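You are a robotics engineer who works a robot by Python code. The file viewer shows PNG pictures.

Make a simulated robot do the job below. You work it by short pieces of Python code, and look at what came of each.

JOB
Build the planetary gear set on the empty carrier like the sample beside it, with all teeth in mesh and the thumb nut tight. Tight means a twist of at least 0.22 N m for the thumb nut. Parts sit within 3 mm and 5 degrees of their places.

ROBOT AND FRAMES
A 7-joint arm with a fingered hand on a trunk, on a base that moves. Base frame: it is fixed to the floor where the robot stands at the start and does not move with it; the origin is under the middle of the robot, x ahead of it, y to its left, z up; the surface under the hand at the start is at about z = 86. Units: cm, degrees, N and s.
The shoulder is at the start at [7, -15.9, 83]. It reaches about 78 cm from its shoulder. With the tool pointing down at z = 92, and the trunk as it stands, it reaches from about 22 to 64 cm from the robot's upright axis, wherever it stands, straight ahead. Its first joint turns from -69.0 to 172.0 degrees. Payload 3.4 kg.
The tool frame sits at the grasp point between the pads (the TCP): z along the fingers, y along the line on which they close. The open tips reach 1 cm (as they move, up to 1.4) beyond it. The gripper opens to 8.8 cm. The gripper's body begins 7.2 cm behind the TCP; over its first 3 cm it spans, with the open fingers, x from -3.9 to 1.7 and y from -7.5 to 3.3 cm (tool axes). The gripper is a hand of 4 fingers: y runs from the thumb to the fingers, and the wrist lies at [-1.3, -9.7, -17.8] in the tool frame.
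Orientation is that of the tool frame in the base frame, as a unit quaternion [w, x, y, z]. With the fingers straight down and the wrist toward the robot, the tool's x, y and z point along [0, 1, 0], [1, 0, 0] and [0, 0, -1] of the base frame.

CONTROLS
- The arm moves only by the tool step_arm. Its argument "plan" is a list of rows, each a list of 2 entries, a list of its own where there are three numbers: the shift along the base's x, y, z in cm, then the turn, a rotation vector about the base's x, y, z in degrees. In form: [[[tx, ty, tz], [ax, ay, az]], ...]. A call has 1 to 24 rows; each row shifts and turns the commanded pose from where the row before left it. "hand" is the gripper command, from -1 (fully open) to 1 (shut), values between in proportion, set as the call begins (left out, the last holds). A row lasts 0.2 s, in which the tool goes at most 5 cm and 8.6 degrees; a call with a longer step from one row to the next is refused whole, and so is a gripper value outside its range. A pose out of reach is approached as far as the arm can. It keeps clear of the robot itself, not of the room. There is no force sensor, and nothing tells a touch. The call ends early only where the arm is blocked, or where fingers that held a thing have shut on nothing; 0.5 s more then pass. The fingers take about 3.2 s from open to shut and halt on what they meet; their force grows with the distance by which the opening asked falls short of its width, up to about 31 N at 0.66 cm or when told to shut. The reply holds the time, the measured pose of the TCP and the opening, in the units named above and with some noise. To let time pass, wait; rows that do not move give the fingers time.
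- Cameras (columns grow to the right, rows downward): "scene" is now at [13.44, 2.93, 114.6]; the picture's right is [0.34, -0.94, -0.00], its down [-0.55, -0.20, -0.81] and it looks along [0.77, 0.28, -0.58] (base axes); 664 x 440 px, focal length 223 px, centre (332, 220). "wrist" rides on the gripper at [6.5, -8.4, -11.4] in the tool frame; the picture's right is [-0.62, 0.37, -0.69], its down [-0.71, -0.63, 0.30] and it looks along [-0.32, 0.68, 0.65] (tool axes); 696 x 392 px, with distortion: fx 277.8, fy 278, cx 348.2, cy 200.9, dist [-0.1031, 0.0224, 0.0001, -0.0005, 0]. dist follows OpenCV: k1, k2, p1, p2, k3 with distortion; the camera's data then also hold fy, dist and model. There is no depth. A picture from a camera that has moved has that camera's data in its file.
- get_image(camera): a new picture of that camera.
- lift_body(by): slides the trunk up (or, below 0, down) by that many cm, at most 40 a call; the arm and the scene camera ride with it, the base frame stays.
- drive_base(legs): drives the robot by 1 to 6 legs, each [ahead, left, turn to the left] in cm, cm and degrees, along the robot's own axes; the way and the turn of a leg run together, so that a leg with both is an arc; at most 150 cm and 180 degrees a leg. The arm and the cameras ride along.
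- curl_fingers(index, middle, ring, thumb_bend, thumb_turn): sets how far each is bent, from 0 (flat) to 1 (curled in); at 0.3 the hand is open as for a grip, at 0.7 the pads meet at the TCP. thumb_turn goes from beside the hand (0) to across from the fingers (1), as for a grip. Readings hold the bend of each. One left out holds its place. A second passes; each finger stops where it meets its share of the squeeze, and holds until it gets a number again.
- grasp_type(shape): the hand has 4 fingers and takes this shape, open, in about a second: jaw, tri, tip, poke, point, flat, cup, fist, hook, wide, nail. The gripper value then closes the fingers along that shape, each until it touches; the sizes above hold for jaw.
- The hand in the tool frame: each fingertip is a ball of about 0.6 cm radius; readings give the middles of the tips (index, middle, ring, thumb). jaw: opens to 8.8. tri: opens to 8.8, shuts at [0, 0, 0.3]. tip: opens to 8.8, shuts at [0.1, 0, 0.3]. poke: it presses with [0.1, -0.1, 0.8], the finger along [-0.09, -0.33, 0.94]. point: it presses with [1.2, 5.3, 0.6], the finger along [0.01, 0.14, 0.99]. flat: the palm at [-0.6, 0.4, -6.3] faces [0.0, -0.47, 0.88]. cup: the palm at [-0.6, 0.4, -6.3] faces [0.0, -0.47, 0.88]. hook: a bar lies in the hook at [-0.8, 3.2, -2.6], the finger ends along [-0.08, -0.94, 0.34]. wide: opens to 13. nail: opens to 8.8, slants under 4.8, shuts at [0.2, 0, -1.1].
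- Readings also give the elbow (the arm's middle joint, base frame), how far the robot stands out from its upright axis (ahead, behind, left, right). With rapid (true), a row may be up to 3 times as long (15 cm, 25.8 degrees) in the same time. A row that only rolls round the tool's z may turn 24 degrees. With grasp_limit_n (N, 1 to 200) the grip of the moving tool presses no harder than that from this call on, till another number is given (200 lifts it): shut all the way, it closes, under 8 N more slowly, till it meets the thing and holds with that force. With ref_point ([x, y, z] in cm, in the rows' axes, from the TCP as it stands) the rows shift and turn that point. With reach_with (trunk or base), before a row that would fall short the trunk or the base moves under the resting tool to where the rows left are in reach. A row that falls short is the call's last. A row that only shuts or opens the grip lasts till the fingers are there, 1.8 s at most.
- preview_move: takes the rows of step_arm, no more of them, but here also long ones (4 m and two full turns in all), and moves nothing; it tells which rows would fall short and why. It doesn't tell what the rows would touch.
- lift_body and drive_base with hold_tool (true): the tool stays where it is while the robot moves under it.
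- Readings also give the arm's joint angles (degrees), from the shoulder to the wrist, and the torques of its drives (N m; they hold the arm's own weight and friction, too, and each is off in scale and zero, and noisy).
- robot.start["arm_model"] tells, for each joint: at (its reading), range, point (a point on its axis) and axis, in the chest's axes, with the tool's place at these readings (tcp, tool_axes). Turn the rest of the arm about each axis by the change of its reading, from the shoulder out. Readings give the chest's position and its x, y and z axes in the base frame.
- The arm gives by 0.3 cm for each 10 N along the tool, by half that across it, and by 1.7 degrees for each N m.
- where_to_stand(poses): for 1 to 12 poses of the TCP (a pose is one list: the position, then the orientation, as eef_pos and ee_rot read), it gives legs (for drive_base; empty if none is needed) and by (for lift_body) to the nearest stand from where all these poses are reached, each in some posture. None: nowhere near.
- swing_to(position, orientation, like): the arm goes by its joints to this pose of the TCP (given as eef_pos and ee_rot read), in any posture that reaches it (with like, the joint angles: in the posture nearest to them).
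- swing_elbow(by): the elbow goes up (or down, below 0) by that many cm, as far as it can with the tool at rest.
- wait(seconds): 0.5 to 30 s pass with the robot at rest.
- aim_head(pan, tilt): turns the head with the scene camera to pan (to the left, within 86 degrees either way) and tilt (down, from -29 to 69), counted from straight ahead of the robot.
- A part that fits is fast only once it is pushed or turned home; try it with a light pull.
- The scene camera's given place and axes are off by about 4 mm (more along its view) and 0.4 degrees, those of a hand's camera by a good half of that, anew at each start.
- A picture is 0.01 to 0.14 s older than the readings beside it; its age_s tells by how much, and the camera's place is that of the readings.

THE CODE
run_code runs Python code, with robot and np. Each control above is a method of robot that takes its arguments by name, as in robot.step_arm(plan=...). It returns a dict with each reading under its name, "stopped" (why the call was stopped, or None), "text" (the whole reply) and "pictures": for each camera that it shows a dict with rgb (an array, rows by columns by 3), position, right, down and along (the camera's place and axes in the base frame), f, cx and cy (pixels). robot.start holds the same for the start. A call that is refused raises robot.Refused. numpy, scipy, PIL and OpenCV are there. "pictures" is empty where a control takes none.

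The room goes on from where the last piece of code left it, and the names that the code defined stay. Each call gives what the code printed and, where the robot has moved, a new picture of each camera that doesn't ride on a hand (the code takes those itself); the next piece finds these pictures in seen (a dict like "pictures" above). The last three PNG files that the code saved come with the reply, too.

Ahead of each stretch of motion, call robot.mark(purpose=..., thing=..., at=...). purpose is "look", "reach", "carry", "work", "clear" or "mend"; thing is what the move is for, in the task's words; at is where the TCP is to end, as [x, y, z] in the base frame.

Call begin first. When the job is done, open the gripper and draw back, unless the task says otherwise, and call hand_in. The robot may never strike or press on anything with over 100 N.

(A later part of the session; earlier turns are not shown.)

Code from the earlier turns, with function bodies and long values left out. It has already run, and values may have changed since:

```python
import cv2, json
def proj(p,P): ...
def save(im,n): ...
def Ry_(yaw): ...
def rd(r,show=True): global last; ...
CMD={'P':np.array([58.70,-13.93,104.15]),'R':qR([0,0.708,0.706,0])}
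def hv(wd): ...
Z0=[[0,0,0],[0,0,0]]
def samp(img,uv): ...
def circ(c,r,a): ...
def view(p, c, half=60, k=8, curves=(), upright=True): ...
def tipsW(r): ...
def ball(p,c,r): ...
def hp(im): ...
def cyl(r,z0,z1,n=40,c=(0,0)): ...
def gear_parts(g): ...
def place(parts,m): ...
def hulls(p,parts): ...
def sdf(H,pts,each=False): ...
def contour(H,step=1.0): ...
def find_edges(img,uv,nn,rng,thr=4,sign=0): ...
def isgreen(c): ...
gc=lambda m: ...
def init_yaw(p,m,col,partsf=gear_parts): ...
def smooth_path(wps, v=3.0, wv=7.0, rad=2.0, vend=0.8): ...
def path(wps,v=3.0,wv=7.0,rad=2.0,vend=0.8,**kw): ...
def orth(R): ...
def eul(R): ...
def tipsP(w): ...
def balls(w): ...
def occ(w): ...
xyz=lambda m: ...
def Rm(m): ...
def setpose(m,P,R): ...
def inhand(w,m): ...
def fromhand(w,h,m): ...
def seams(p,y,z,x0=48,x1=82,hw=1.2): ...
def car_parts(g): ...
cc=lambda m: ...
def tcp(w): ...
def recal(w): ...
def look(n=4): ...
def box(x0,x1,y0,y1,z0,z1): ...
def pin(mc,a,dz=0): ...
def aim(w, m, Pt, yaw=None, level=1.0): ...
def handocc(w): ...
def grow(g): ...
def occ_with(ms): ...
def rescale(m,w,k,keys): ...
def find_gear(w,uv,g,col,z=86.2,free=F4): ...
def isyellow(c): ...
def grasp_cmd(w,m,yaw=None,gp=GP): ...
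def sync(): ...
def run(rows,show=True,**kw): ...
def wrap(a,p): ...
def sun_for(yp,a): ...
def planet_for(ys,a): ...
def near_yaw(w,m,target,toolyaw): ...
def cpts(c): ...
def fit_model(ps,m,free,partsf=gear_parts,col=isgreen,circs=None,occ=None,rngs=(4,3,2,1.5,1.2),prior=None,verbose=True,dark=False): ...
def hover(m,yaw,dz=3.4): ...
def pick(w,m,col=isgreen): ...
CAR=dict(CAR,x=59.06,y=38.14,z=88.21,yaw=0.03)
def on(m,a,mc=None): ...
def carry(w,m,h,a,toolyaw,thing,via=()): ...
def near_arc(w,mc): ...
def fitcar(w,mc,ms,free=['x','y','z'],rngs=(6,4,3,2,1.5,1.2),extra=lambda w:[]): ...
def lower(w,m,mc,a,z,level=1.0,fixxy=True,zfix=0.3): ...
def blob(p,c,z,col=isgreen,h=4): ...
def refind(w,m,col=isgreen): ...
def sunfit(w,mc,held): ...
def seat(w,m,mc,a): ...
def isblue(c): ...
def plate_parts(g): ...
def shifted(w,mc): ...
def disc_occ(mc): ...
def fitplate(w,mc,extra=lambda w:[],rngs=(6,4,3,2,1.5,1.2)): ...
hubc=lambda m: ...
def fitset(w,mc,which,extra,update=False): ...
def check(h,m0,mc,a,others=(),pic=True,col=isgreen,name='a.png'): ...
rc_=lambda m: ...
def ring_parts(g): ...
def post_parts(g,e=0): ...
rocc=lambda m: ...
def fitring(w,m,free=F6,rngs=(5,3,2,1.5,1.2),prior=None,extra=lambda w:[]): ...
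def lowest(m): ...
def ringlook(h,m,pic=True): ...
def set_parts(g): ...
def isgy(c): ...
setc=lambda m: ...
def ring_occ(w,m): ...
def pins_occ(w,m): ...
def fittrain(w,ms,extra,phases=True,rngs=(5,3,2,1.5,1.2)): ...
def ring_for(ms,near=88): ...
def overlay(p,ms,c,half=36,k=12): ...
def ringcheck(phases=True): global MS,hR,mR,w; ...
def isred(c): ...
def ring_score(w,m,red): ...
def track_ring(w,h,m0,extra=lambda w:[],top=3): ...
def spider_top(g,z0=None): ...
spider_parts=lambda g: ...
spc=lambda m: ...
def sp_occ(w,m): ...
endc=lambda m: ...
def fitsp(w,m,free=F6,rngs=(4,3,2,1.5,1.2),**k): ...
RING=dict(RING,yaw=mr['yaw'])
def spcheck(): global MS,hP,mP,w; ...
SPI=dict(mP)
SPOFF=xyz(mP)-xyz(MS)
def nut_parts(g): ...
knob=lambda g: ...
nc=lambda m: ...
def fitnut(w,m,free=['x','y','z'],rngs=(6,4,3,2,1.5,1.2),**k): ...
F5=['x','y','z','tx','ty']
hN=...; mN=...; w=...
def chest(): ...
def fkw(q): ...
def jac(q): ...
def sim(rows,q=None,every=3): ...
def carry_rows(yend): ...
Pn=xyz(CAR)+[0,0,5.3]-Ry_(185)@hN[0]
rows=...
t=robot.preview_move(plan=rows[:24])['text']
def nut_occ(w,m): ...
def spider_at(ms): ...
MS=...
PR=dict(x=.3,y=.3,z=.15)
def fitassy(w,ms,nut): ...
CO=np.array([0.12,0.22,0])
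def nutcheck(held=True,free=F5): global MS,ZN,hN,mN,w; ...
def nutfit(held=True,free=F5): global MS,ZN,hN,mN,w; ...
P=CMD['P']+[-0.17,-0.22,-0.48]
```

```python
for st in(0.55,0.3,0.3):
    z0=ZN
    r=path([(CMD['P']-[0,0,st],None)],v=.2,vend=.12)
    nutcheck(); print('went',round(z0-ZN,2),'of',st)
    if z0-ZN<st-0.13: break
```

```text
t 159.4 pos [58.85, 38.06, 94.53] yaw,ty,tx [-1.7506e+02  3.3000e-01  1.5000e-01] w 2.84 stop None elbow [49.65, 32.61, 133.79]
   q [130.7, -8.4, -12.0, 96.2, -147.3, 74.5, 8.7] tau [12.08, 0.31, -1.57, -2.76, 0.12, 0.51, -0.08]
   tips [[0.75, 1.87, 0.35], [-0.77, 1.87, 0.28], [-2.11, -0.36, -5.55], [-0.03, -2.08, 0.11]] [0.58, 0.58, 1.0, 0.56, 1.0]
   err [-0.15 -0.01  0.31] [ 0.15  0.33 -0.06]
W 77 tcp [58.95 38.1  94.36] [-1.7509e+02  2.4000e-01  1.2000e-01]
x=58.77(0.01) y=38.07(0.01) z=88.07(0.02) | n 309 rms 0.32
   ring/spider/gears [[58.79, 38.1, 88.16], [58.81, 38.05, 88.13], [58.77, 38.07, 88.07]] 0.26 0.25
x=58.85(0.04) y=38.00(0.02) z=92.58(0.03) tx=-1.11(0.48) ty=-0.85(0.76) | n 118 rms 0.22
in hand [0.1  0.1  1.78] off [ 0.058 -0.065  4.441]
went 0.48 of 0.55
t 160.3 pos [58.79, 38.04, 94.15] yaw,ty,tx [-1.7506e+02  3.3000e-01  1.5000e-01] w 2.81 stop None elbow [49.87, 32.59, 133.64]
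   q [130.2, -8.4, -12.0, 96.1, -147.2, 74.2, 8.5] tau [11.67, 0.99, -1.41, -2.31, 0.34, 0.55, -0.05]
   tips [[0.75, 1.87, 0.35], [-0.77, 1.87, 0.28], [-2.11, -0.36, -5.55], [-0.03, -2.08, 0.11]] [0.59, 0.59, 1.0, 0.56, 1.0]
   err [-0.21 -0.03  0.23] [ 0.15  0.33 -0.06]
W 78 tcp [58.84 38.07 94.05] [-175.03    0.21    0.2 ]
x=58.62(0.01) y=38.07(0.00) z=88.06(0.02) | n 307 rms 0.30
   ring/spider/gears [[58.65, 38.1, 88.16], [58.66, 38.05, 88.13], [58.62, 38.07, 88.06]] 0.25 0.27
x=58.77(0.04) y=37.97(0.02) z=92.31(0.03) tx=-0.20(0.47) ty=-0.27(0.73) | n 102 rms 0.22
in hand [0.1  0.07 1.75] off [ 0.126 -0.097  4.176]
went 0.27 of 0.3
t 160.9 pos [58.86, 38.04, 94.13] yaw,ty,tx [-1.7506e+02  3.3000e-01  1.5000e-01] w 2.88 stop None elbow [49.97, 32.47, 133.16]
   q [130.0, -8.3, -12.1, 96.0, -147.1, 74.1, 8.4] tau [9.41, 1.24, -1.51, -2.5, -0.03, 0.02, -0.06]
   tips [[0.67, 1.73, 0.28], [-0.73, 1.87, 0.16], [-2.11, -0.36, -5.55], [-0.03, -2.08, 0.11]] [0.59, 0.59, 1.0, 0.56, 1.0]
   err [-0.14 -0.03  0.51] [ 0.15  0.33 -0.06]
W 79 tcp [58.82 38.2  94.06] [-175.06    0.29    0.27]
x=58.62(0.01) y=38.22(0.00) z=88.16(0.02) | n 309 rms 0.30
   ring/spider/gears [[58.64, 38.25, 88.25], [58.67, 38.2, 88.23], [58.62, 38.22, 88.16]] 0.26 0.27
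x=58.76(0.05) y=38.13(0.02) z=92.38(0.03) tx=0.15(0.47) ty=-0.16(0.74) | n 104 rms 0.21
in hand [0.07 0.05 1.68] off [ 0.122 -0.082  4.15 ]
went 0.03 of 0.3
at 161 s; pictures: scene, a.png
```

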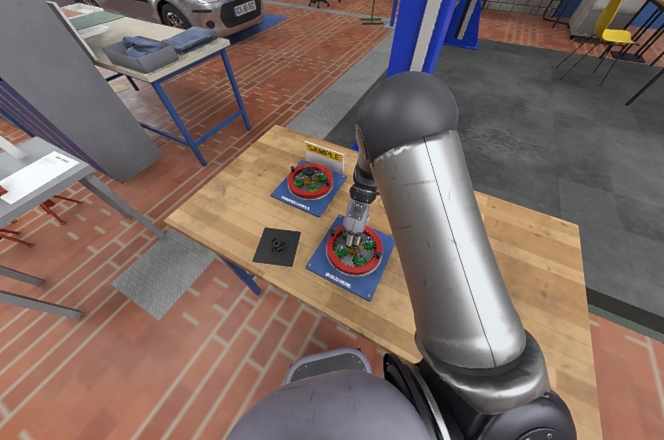

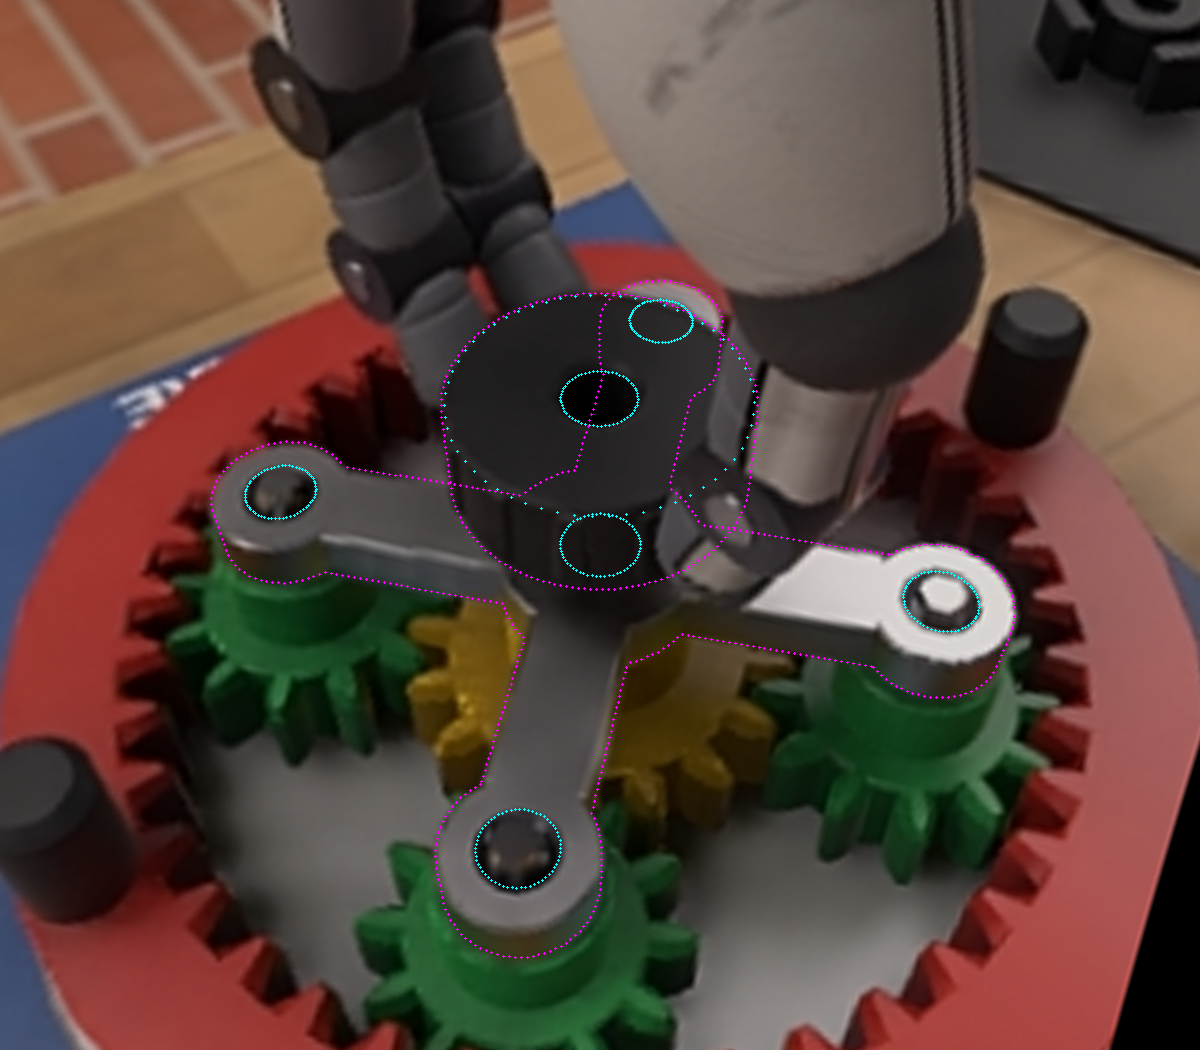

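```python
def roll_rows(a,vmax=14,v0=4):
    n=1
    while True:
        i=np.arange(n); st=np.minimum(vmax,v0*(1+np.minimum(i,n-1-i))).astype(float)
        if st.sum()>=abs(a): break
        n+=1
    return [[[0,0,0],[0,0,float(x)]] for x in st*a/st.sum()]
def nutz(w):
    m=fitnut(w,dict(mN,x=MS['x'],y=MS['y'],tx=0,ty=0),['z'],(4,3,2,1.5),verbose=False); return m['z']-MS['z']
def strip(w,m,tool=False):
    a0=np.degrees(np.arctan2(*(w['position']-xyz(m))[[1,0]])); A=np.arange(-75,75,.125)+a0; Z=np.arange(m['H']+.15,m['hk']-.1,-.012)
    P=np.array([circ([0,0,z],m['rk']-.04,np.radians(A)) for z in Z]).reshape(-1,3)@Rm(dict(m,yaw=0)).T+xyz(m)
    uv=proj(w,P).astype(np.float32); im=cv2.remap(w['rgb'].astype(np.float32).mean(2),uv[:,0].reshape(len(Z),-1),uv[:,1].reshape(len(Z),-1),cv2.INTER_CUBIC)
    md=np.median(im[20:-20,150:650]); im=np.clip(128+(im-md)*9,0,255).astype(np.uint8); im=np.dstack([im]*3)
    for a in np.arange(np.ceil(A[0]/10)*10,A[-1],10): x=int((a-A[0])*8); cv2.line(im,(x,im.shape[0]-8),(x,im.shape[0]),(255,255,0),1); cv2.putText(im,'%d'%a,(x+2,im.shape[0]-2),0,.4,(255,255,0),1)
    return im
ST=[strip(w,mN)]; print('z',nutz(w))
rows=roll_rows(-170,12,3); t=robot.preview_move(plan=rows)['text'];print(len(rows),t[:200])
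if t.startswith('every'):
    robot.mark(purpose='work',thing='thumb nut',at=CMD['P'].tolist())
    r=run(rows)
    nutcheck(); print('z',nutz(w)); ST.append(strip(w,mN)); save(np.vstack(ST),'b.png')
```

```text
z 4.000150802635019
18 would fall short: row 17 (row 17: the arm would meet the robot's body; short by 0.0 cm and 5.0 degrees; another posture of the arm reaches the last pose; with reach_with the robot looks for a place fr
at 161 s; pictures: scene
```

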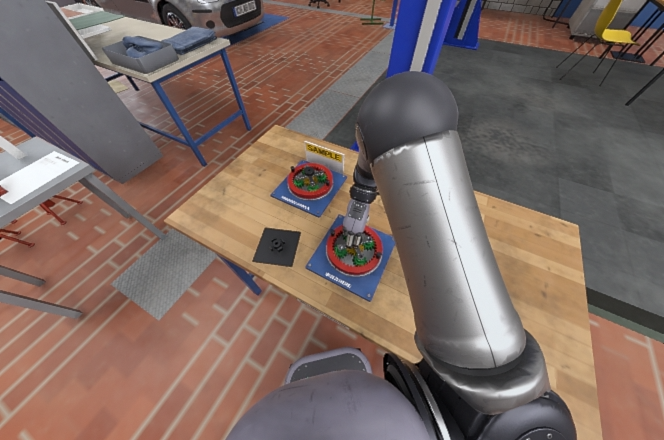

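```python
rows=roll_rows(-145,11,3); t=robot.preview_move(plan=rows)['text'];print(len(rows),t[:200])
if t.startswith('every'):
    robot.mark(purpose='work',thing='thumb nut',at=CMD['P'].tolist())
    r=run(rows); print([l for l in r['text'].split('\n') if 'allow' in l])
    nutcheck(); print('z',nutz(w)); ST.append(strip(w,mN)); save(np.vstack(ST),'b.png')
```

```text
16 every row is in reach
fingertips at the last pose, as now bent (base frame): [[59.8, 39.7, 93.5], [60.8, 38.7, 93.6], [59.9, 36.2, 99.3], [57.3, 36.7, 93.6]]
t 164.8 pos [58.97, 37.96, 94.11] yaw,ty,tx [40.1  -0.25  0.26] w 2.72 stop None elbow [43.08, 30.73, 139.6]
   q [149.3, -13.0, -2.5, 141.3, -14.5, 30.5, 23.3] tau [5.01, 1.39, -0.23, -0.64, -0.33, -0.22, 0.13]
   tips [[0.7, 1.81, 0.42], [-0.75, 1.86, 0.33], [-2.11, -0.36, -5.55], [-0.03, -2.08, 0.11]] [0.58, 0.59, 1.0, 0.57, 1.0]
   err [-0.03 -0.11  0.49] [ 0.26 -0.25  0.1 ]
["joints allow a turn about the tool's z of: [0.0, -40.0]"]
W 80 tcp [58.99 37.89 93.93] [40.02 -0.3   0.09]
x=59.24(0.01) y=37.99(0.00) z=88.07(0.02) | n 314 rms 0.22
   ring/spider/gears [[59.19, 38.02, 88.14], [59.18, 37.99, 88.13], [59.24, 37.99, 88.07]] 0.25 0.33
x=59.10(0.05) y=37.97(0.02) z=92.19(0.04) tx=-0.72(0.69) ty=0.08(0.59) | n 113 rms 0.20
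in hand [-0.    0.12  1.74] off [-0.093 -0.019  4.058]
z 3.9513936492731574
at 165 s; pictures: scene, a.png, b.png
```

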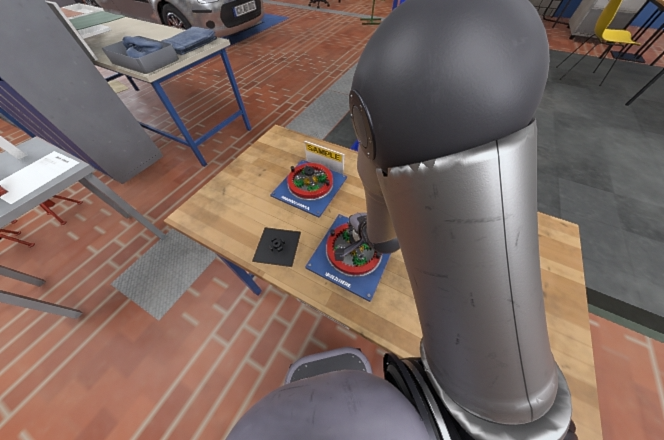

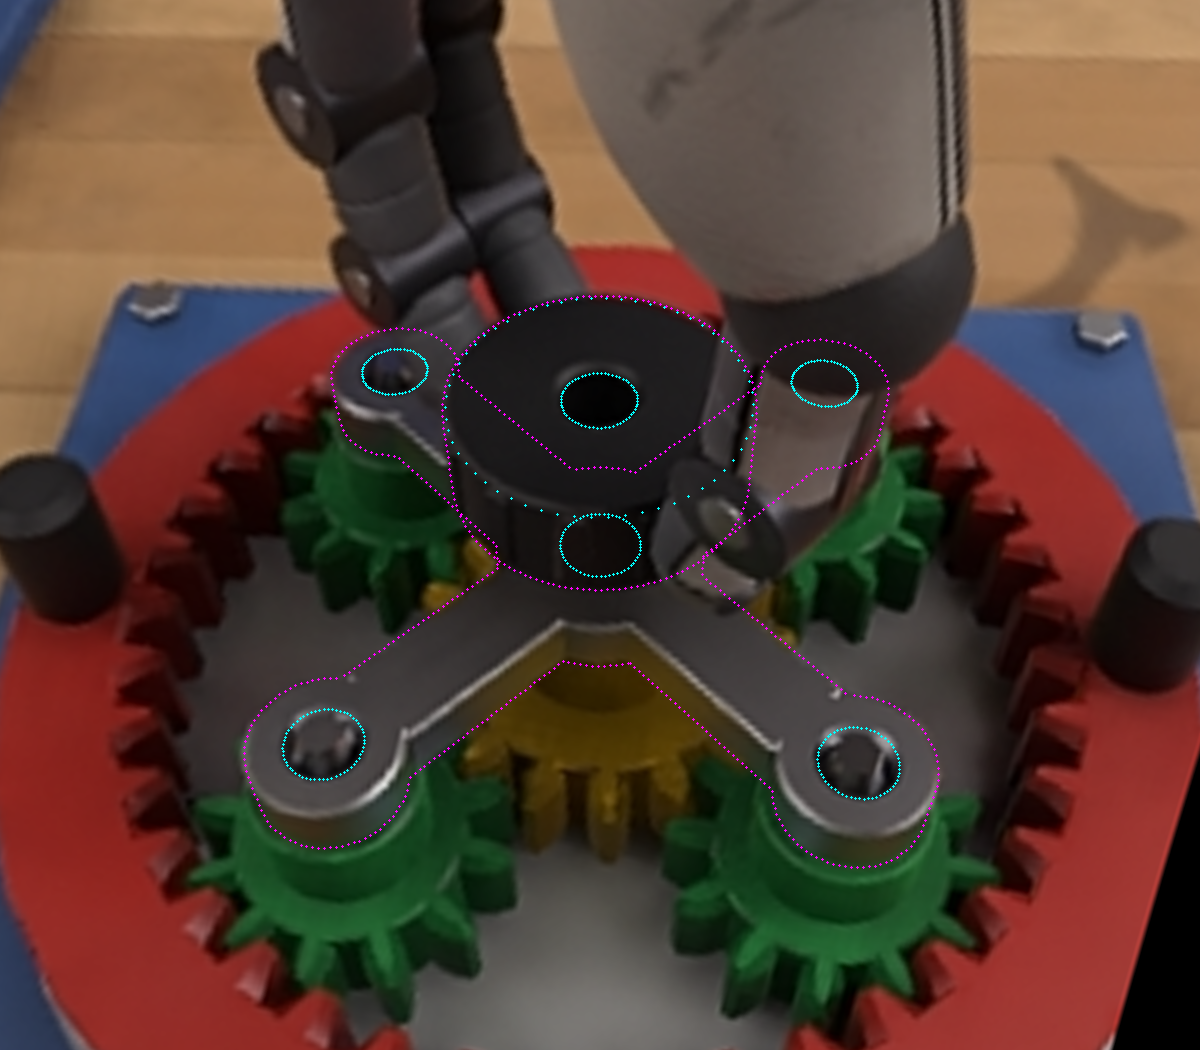

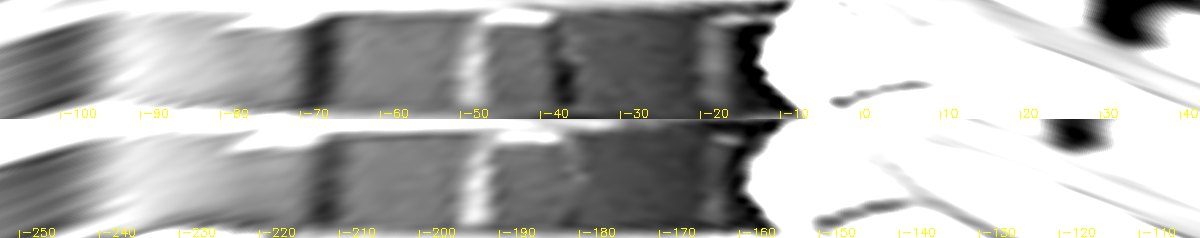

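```python
r=run([[[0,0,0.2],[0,0,0]],Z0,Z0,Z0],hand=hv(5.0))
for a in(185,170,150):
    rows=roll_rows(a,16,4); t=robot.preview_move(plan=rows)['text'];print(a,len(rows),t[:200])
    if t.startswith('every'): break
if last['width']>4.0 and t.startswith('every'):
    r=run(rows); print([l for l in r['text'].split('\n') if 'allow' in l])
    nutcheck(False); print('z',nutz(w)); ST.append(strip(w,mN)); save(np.vstack(ST),'b.png')
```

```text
t 166.2 pos [58.87, 38.12, 93.88] yaw,ty,tx [39.95 -0.1  -0.05] w 4.98 stop None elbow [42.85, 30.32, 139.52]
   q [149.3, -13.1, -2.4, 141.3, -14.4, 30.3, 23.4] tau [8.46, 1.63, -1.65, -2.23, 0.01, 0.38, 0.0]
   tips [[0.67, 3.06, 0.31], [-0.71, 3.13, 0.4], [-2.13, -0.66, -4.81], [0.03, -3.1, 0.32]] [0.47, 0.47, 0.96, 0.48, 1.0]
   err [-0.13  0.05  0.06] [-0.05 -0.1  -0.05]
185 15 every row is in reach
fingertips at the last pose, as now bent (base frame): [[57.2, 35.4, 93.6], [56.2, 36.3, 93.6], [57.8, 39.9, 98.7], [61.1, 40.2, 93.7]]
t 169.6 pos [58.84, 38.17, 93.93] yaw,ty,tx [-1.3477e+02  2.1000e-01  9.0000e-02] w 4.99 stop None elbow [46.87, 35.48, 132.59]
   q [129.7, -16.8, -8.3, 93.1, -164.4, 75.8, -12.7] tau [12.06, 1.32, -2.37, -2.95, -0.29, 0.36, -0.08]
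   tips [[0.67, 3.06, 0.31], [-0.71, 3.13, 0.4], [-2.15, -0.56, -4.66], [0.04, -3.19, 0.27]] [0.47, 0.47, 0.95, 0.48, 1.0]
   err [-0.16  0.1   0.11] [0.09 0.21 0.23]
["joints allow a turn about the tool's z of: [180.0, 0.0]"]
W 81 tcp [58.88 37.9  94.  ] [-1.3489e+02  1.8000e-01  2.0000e-02]
x=58.81(0.01) y=37.67(0.00) z=88.25(0.02) | n 213 rms 0.27
   ring/spider/gears [[58.8, 37.73, 88.21], [58.81, 37.67, 88.14], [58.81, 37.67, 88.25]] 0.25 0.26
x=58.98(0.03) y=37.72(0.02) z=92.34(0.03) tx=0.70(0.53) ty=-0.53(0.40) | n 158 rms 0.26
in hand [0.21 0.06 1.67] off [0.176 0.044 4.124]
z 3.9520615496466576
at 170 s; pictures: scene, a.png, b.png
```

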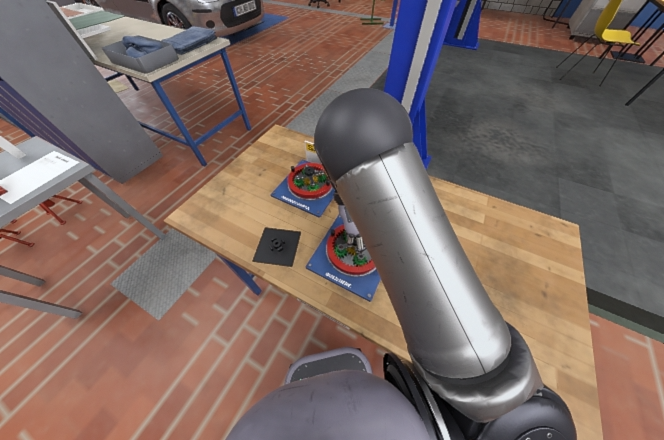

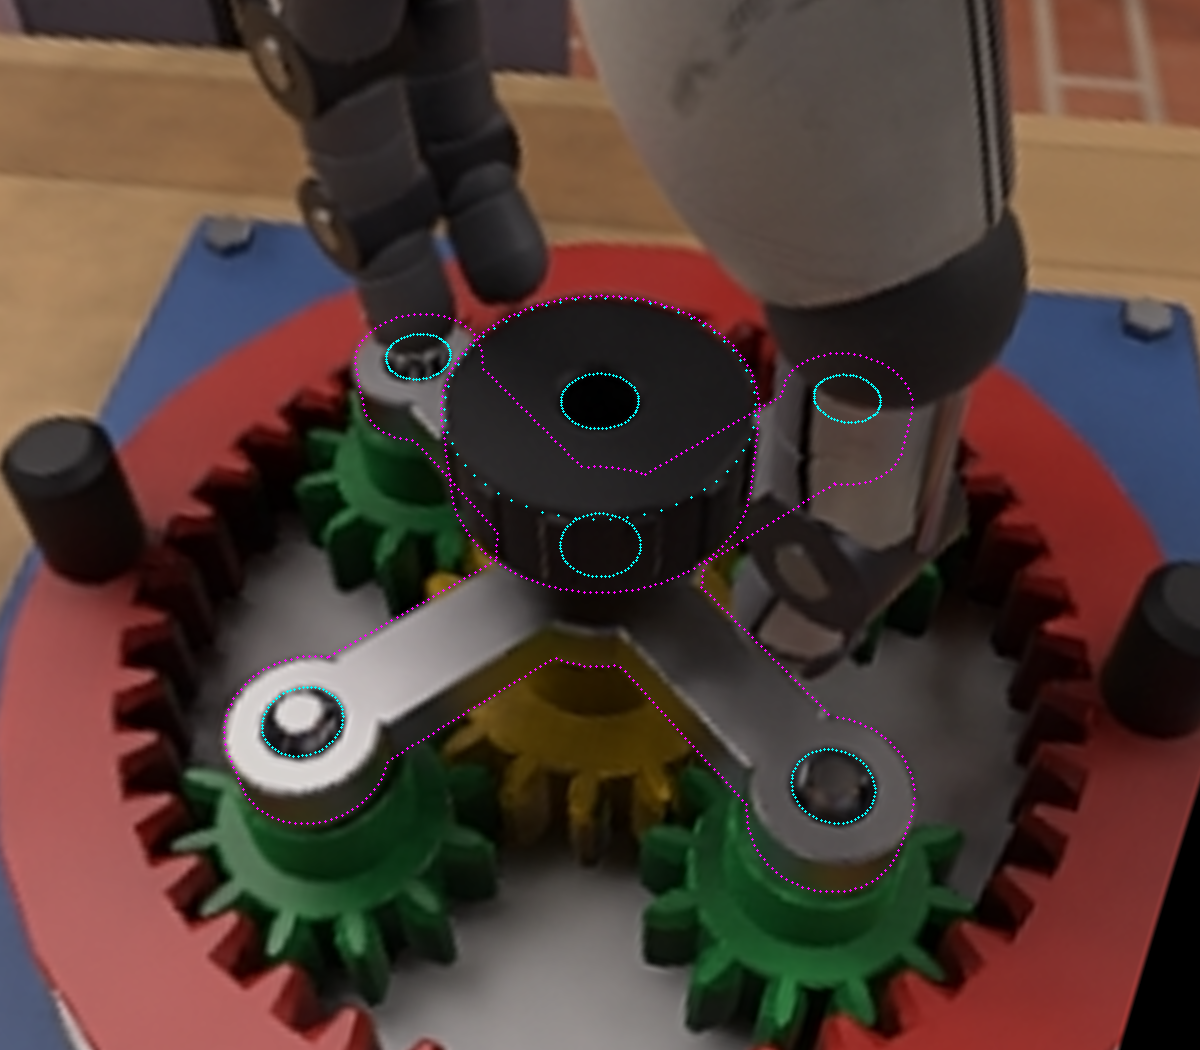

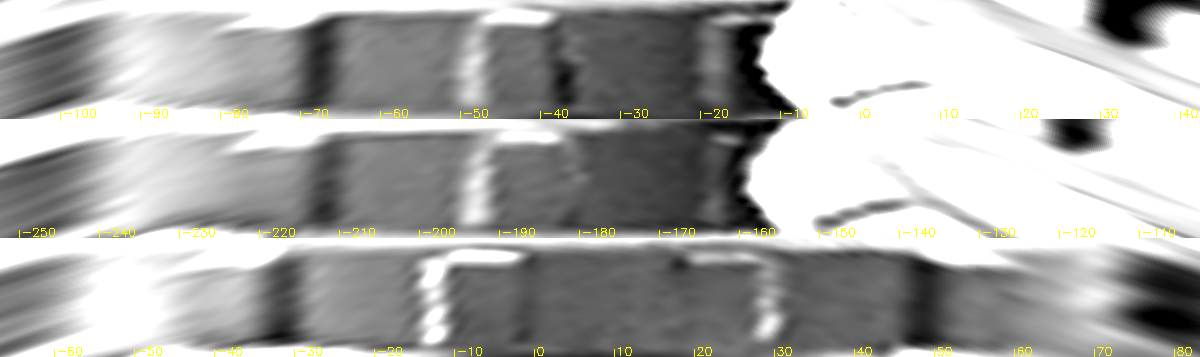

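```python
def stroke(a,dz=0.12,lim=10,vmax=12):
    r=run([Z0],hand=1,grasp_limit_n=lim,show=False); print('closed',r['width'],r['fingertips'])
    rows=roll_rows(-a,vmax,3); rows[0][0]=[0,0,-dz]
    t=robot.preview_move(plan=rows)['text']
    if not t.startswith('every') or not 2.3<r['width']<3.5: print(t); return False
    r=run(rows)
    nutcheck(False); z=nutz(w); print('z',round(z,3)); ST.append(strip(w,mN)); save(np.vstack(ST[-6:]),'b.png'); return z
stroke(177)
```

```text
closed 2.73 [[0.69, 1.9, 0.44], [-0.64, 1.87, 0.39], [-2.01, -0.53, -5.06], [0.12, -2.25, 0.18]]
t 175.6 pos [59.0, 37.92, 93.92] yaw,ty,tx [ 4.791e+01  4.000e-02 -1.100e-01] w 2.67 stop None elbow [43.96, 29.5, 139.76]
   q [148.1, -11.0, -5.5, 140.3, -26.5, 32.6, 24.7] tau [7.63, 1.71, -0.32, -0.93, -0.13, -0.06, 0.04]
   tips [[0.92, 1.87, 0.33], [-0.81, 1.79, 0.27], [-2.18, -0.28, -5.5], [-0.01, -2.09, 0.24]] [0.59, 0.59, 1.0, 0.56, 1.0]
   err [ 0.   -0.15  0.22] [-0.11  0.04 -0.09]
W 82 tcp [58.91 37.92 93.88] [ 4.782e+01  1.100e-01 -3.000e-02]
x=59.03(0.01) y=38.09(0.00) z=88.20(0.02) | n 345 rms 0.24
   ring/spider/gears [[58.99, 38.12, 88.25], [58.95, 38.08, 88.28], [59.03, 38.09, 88.2]] 0.26 0.32
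x=58.87(0.04) y=38.06(0.03) z=92.27(0.03) tx=-0.50(0.72) ty=0.40(0.51) | n 118 rms 0.22
in hand [0.12 0.08 1.61] off [-0.123 -0.03   4.015]
z 3.883
at 176 s; pictures: scene, a.png, b.png
```

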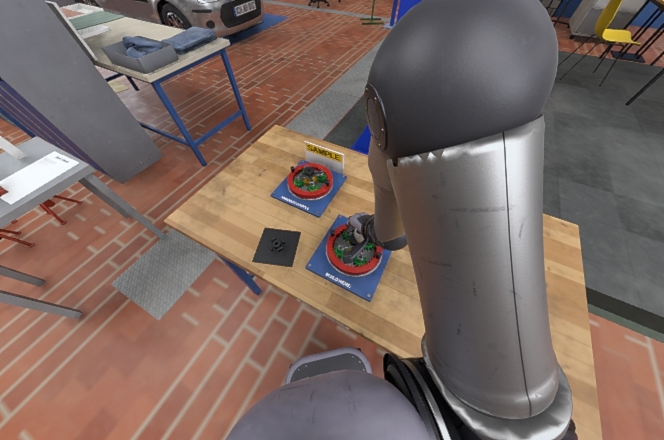

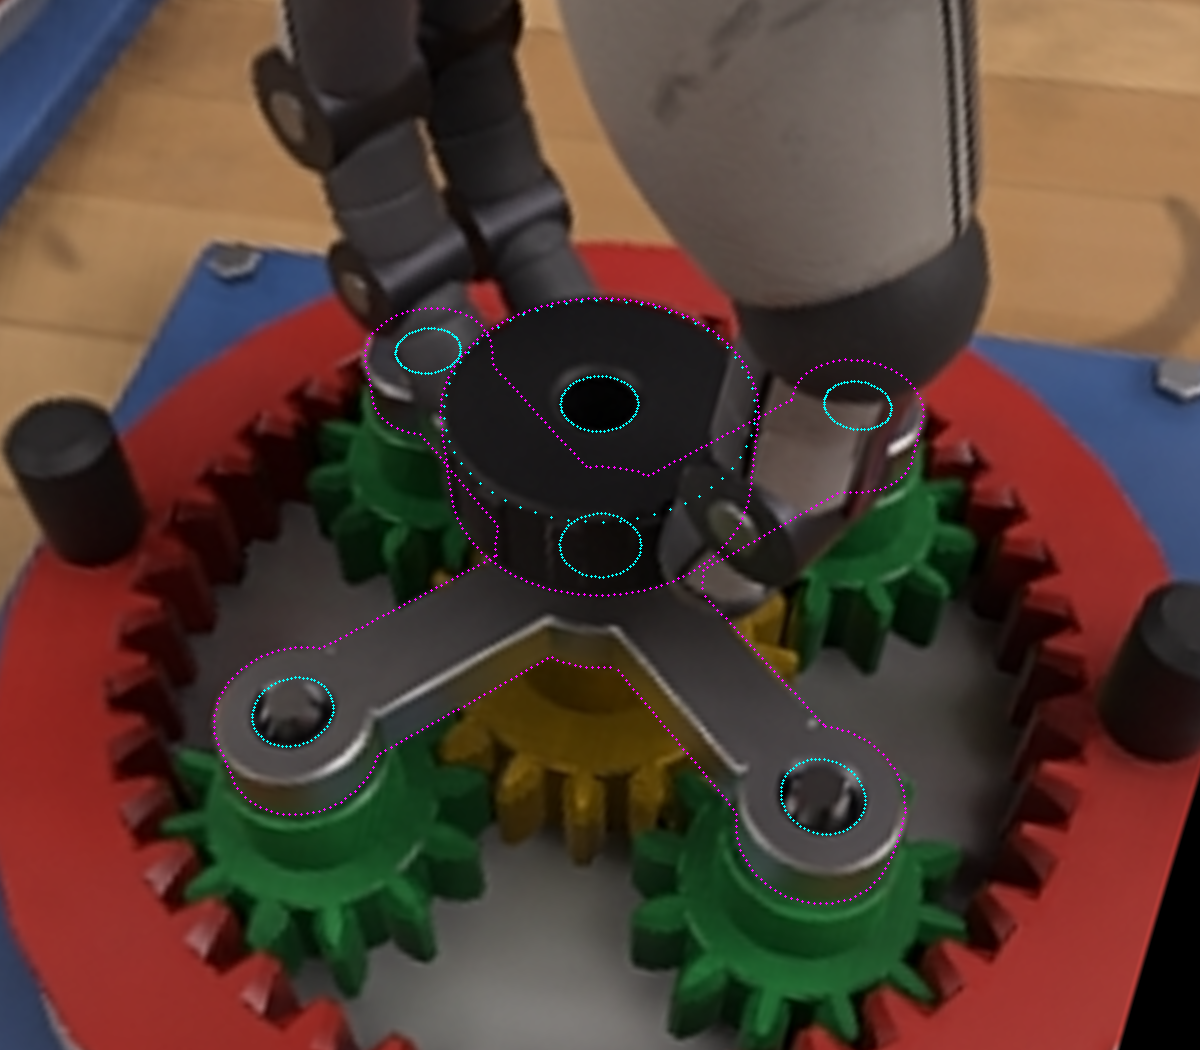

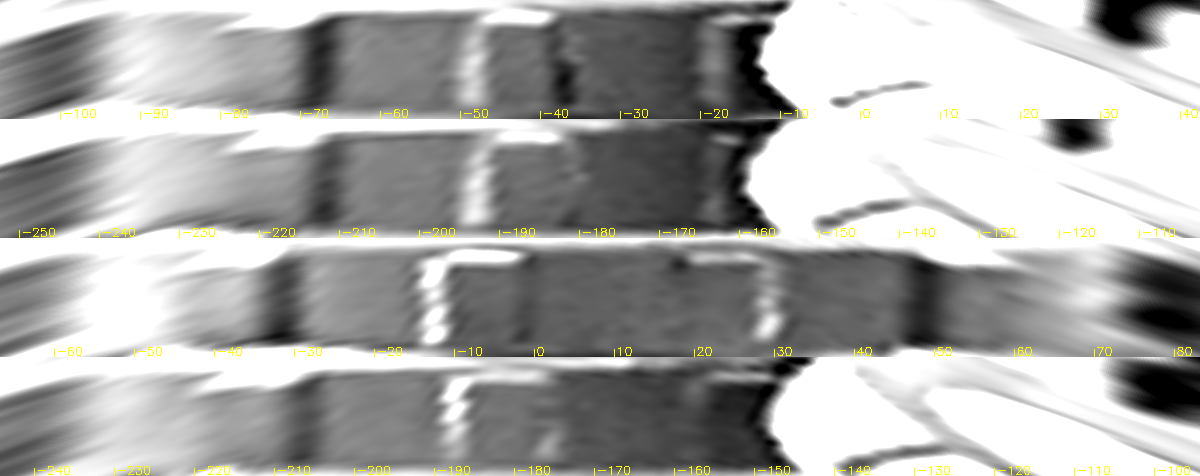

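```python
def back(a,dz=0.05,wd=4.8):
    r=run([[[0,0,dz],[0,0,0]],Z0,Z0] if dz else [Z0],hand=hv(wd),show=False)
    rows=roll_rows(a,16,4); t=robot.preview_move(plan=rows)['text']
    if r['width']<4.0 or not t.startswith('every'): print(r['width'],t); return False
    r=run(rows,show=False); return not r['stopped']
zprev=3.883
for dzb in(0.13,0.0):
    if not back(170,dzb): break
    z=stroke(170,0.06)
    if z is False or zprev-z<0.03: break
    zprev=z
```

```text
closed 2.72 [[0.74, 1.92, 0.39], [-0.68, 1.84, 0.32], [-2.07, -0.61, -5.19], [0.02, -2.09, 0.18]]
t 186.4 pos [58.9, 37.95, 93.91] yaw,ty,tx [47.91  0.08 -0.21] w 2.72 stop None elbow [43.98, 30.01, 139.43]
   q [148.3, -11.1, -5.3, 140.4, -26.5, 32.4, 24.6] tau [8.37, 1.4, -0.62, -1.75, -0.05, 0.2, 0.01]
   tips [[0.74, 1.92, 0.39], [-0.86, 1.9, 0.29], [-2.09, -0.36, -5.47], [-0.09, -2.08, 0.16]] [0.58, 0.59, 1.0, 0.58, 1.0]
   err [-0.1  -0.12  0.14] [-0.21  0.08 -0.09]
W 83 tcp [58.87 37.9  93.92] [47.87  0.1  -0.2 ]
x=59.03(0.01) y=38.08(0.00) z=88.20(0.02) | n 338 rms 0.23
   ring/spider/gears [[58.99, 38.13, 88.26], [58.95, 38.08, 88.28], [59.03, 38.08, 88.2]] 0.26 0.33
x=58.86(0.04) y=38.09(0.03) z=92.24(0.04) tx=0.01(0.91) ty=0.15(0.56) | n 106 rms 0.21
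in hand [0.13 0.14 1.67] off [-1.310e-01  3.000e-03  3.983e+00]
z 3.826
closed 2.86 [[0.78, 1.91, 0.3], [-0.72, 1.86, 0.29], [-2.13, -0.57, -5.1], [0.03, -2.15, 0.14]]
t 197.2 pos [58.99, 37.95, 93.95] yaw,ty,tx [48.42  0.   -0.  ] w 2.78 stop None elbow [43.92, 29.92, 139.59]
   q [148.1, -11.7, -5.6, 140.5, -27.4, 33.1, 25.5] tau [7.72, 0.88, -0.64, -1.26, -0.13, 0.21, 0.11]
   tips [[0.78, 1.8, 0.29], [-0.72, 1.86, 0.29], [-2.17, -0.31, -5.59], [0.03, -2.15, 0.14]] [0.59, 0.58, 1.0, 0.57, 1.0]
   err [-0.01 -0.12  0.24] [0.   0.   0.42]
W 84 tcp [58.88 38.05 93.83] [ 4.832e+01 -7.000e-02  1.000e-02]
x=59.09(0.01) y=38.13(0.00) z=88.16(0.02) | n 351 rms 0.22
   ring/spider/gears [[59.05, 38.17, 88.2], [59.06, 38.14, 88.17], [59.09, 38.13, 88.16]] 0.26 0.3
x=58.96(0.04) y=38.15(0.03) z=92.09(0.03) tx=0.47(0.79) ty=-0.28(0.53) | n 114 rms 0.21
in hand [0.01 0.13 1.74] off [-0.094  0.011  3.919]
z 3.791
at 197 s; pictures: scene, a.png, b.png
```

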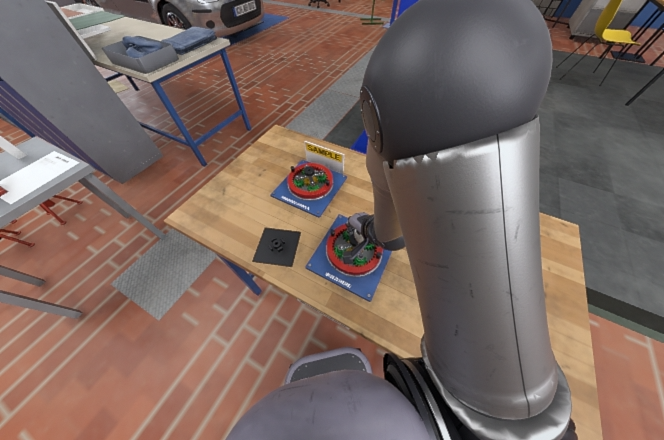

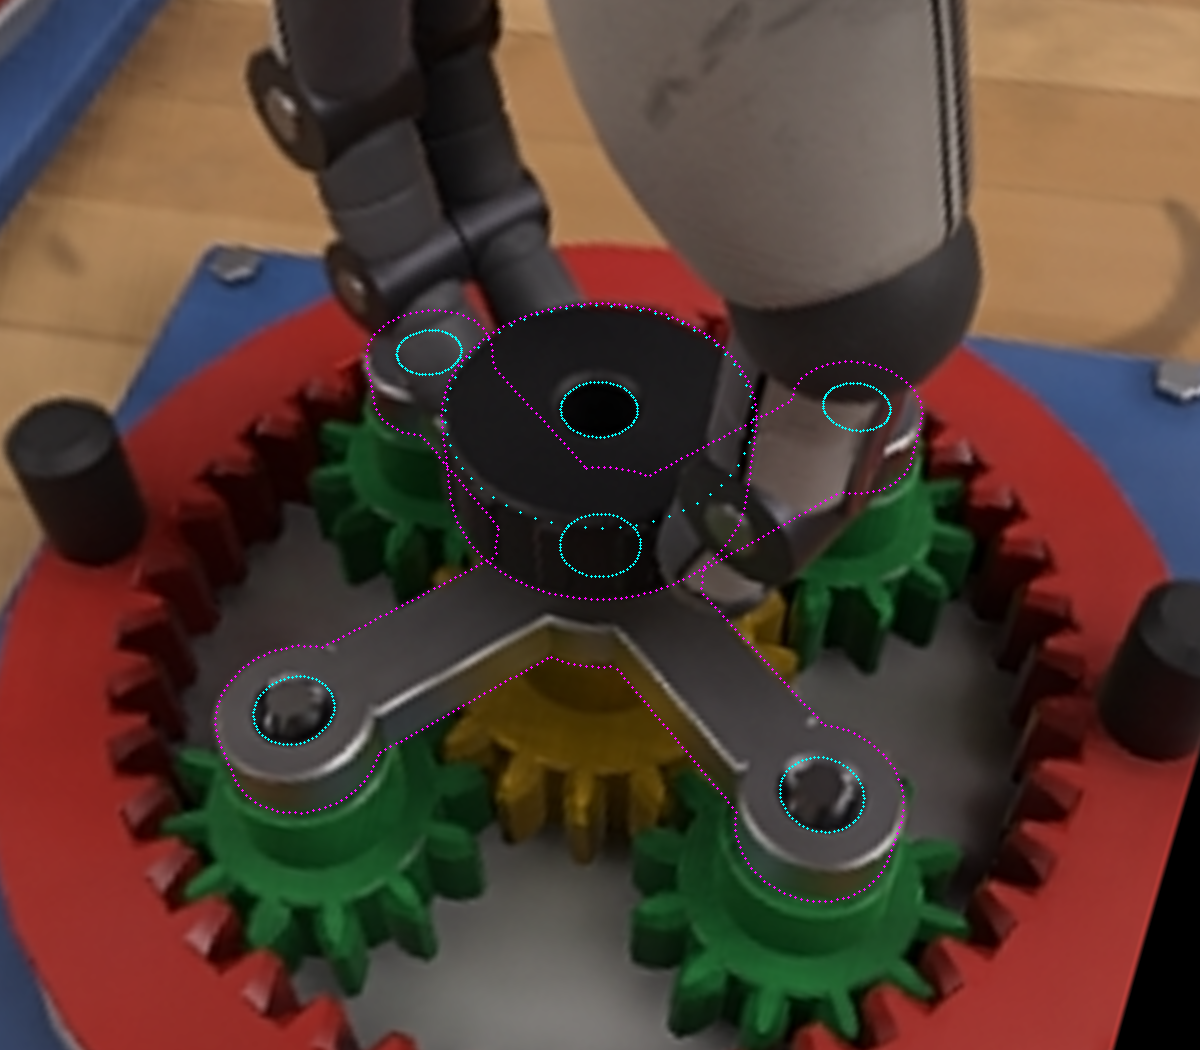

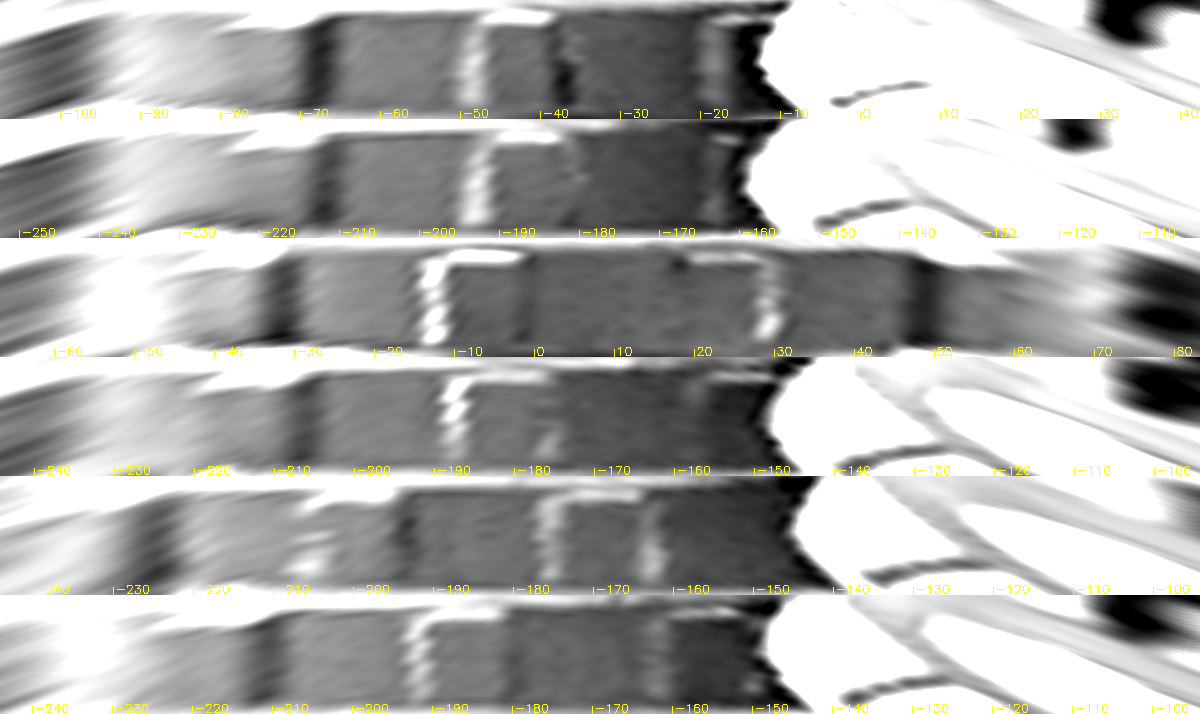

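```python
def twist(): t=np.array(last['fingertips']); return round(float((t[0,0]+t[1,0])/2-t[3,0]),2)
zprev=z
for dzb in(0.0,0.0):
    if not back(170,dzb): break
    z=stroke(170,0.055); print('finger twist',twist())
    if z is False or zprev-z<0.03 or abs(twist())>0.25: break
    zprev=z
```

```text
closed 2.79 [[0.68, 2.07, 0.26], [-0.72, 1.95, 0.25], [-2.1, -0.57, -5.12], [0.0, -2.11, 0.17]]
t 208.0 pos [58.94, 37.95, 93.9] yaw,ty,tx [47.8   0.15 -0.07] w 2.58 stop None elbow [44.38, 29.79, 139.76]
   q [148.2, -10.4, -5.3, 140.4, -26.1, 32.4, 24.0] tau [7.65, 1.6, -0.29, -1.61, -0.17, -0.02, 0.09]
   tips [[0.68, 2.07, 0.26], [-0.77, 1.76, 0.4], [-2.12, -0.52, -5.46], [0.0, -1.98, 0.19]] [0.57, 0.59, 1.0, 0.58, 1.0]
   err [-0.06 -0.12  0.24] [-0.07  0.15 -0.2 ]
W 85 tcp [59.02 37.86 93.91] [4.768e+01 8.000e-02 1.000e-02]
x=59.18(0.01) y=38.04(0.00) z=88.28(0.02) | n 365 rms 0.23
   ring/spider/gears [[59.15, 38.08, 88.32], [59.19, 38.07, 88.23], [59.18, 38.04, 88.28]] 0.27 0.29
x=59.06(0.05) y=37.99(0.03) z=92.12(0.04) tx=-1.48(0.85) ty=0.08(0.64) | n 104 rms 0.24
in hand [0.05 0.13 1.78] off [-0.118 -0.076  3.848]
z 3.701
finger twist -0.04
closed 2.71 [[0.82, 2.03, 0.44], [-0.62, 1.92, 0.31], [-2.02, -0.7, -5.08], [0.02, -2.05, 0.32]]
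t 218.7 pos [58.95, 37.86, 93.74] yaw,ty,tx [48.06 -0.07 -0.15] w 2.7 stop None elbow [44.52, 29.91, 139.24]
   q [147.8, -10.8, -5.3, 140.4, -25.7, 32.7, 23.6] tau [8.08, 1.38, -0.77, -2.48, -0.08, 0.23, 0.05]
   tips [[0.64, 1.95, 0.46], [-0.86, 1.91, 0.33], [-2.09, -0.39, -5.51], [0.03, -1.95, 0.17]] [0.57, 0.59, 1.0, 0.57, 1.0]
   err [-0.05 -0.21  0.14] [-0.15 -0.07  0.06]
W 86 tcp [58.89 37.88 93.64] [47.86 -0.12 -0.11]
x=59.06(0.01) y=38.10(0.00) z=88.12(0.02) | n 353 rms 0.23
   ring/spider/gears [[59.02, 38.14, 88.18], [59.01, 38.11, 88.17], [59.06, 38.1, 88.12]] 0.26 0.29
x=58.90(0.05) y=38.06(0.04) z=91.94(0.04) tx=-1.15(0.91) ty=0.30(0.67) | n 90 rms 0.19
in hand [0.12 0.14 1.69] off [-0.116 -0.057  3.778]
z 3.647
finger twist -0.14
at 219 s; pictures: scene, a.png, b.png
```

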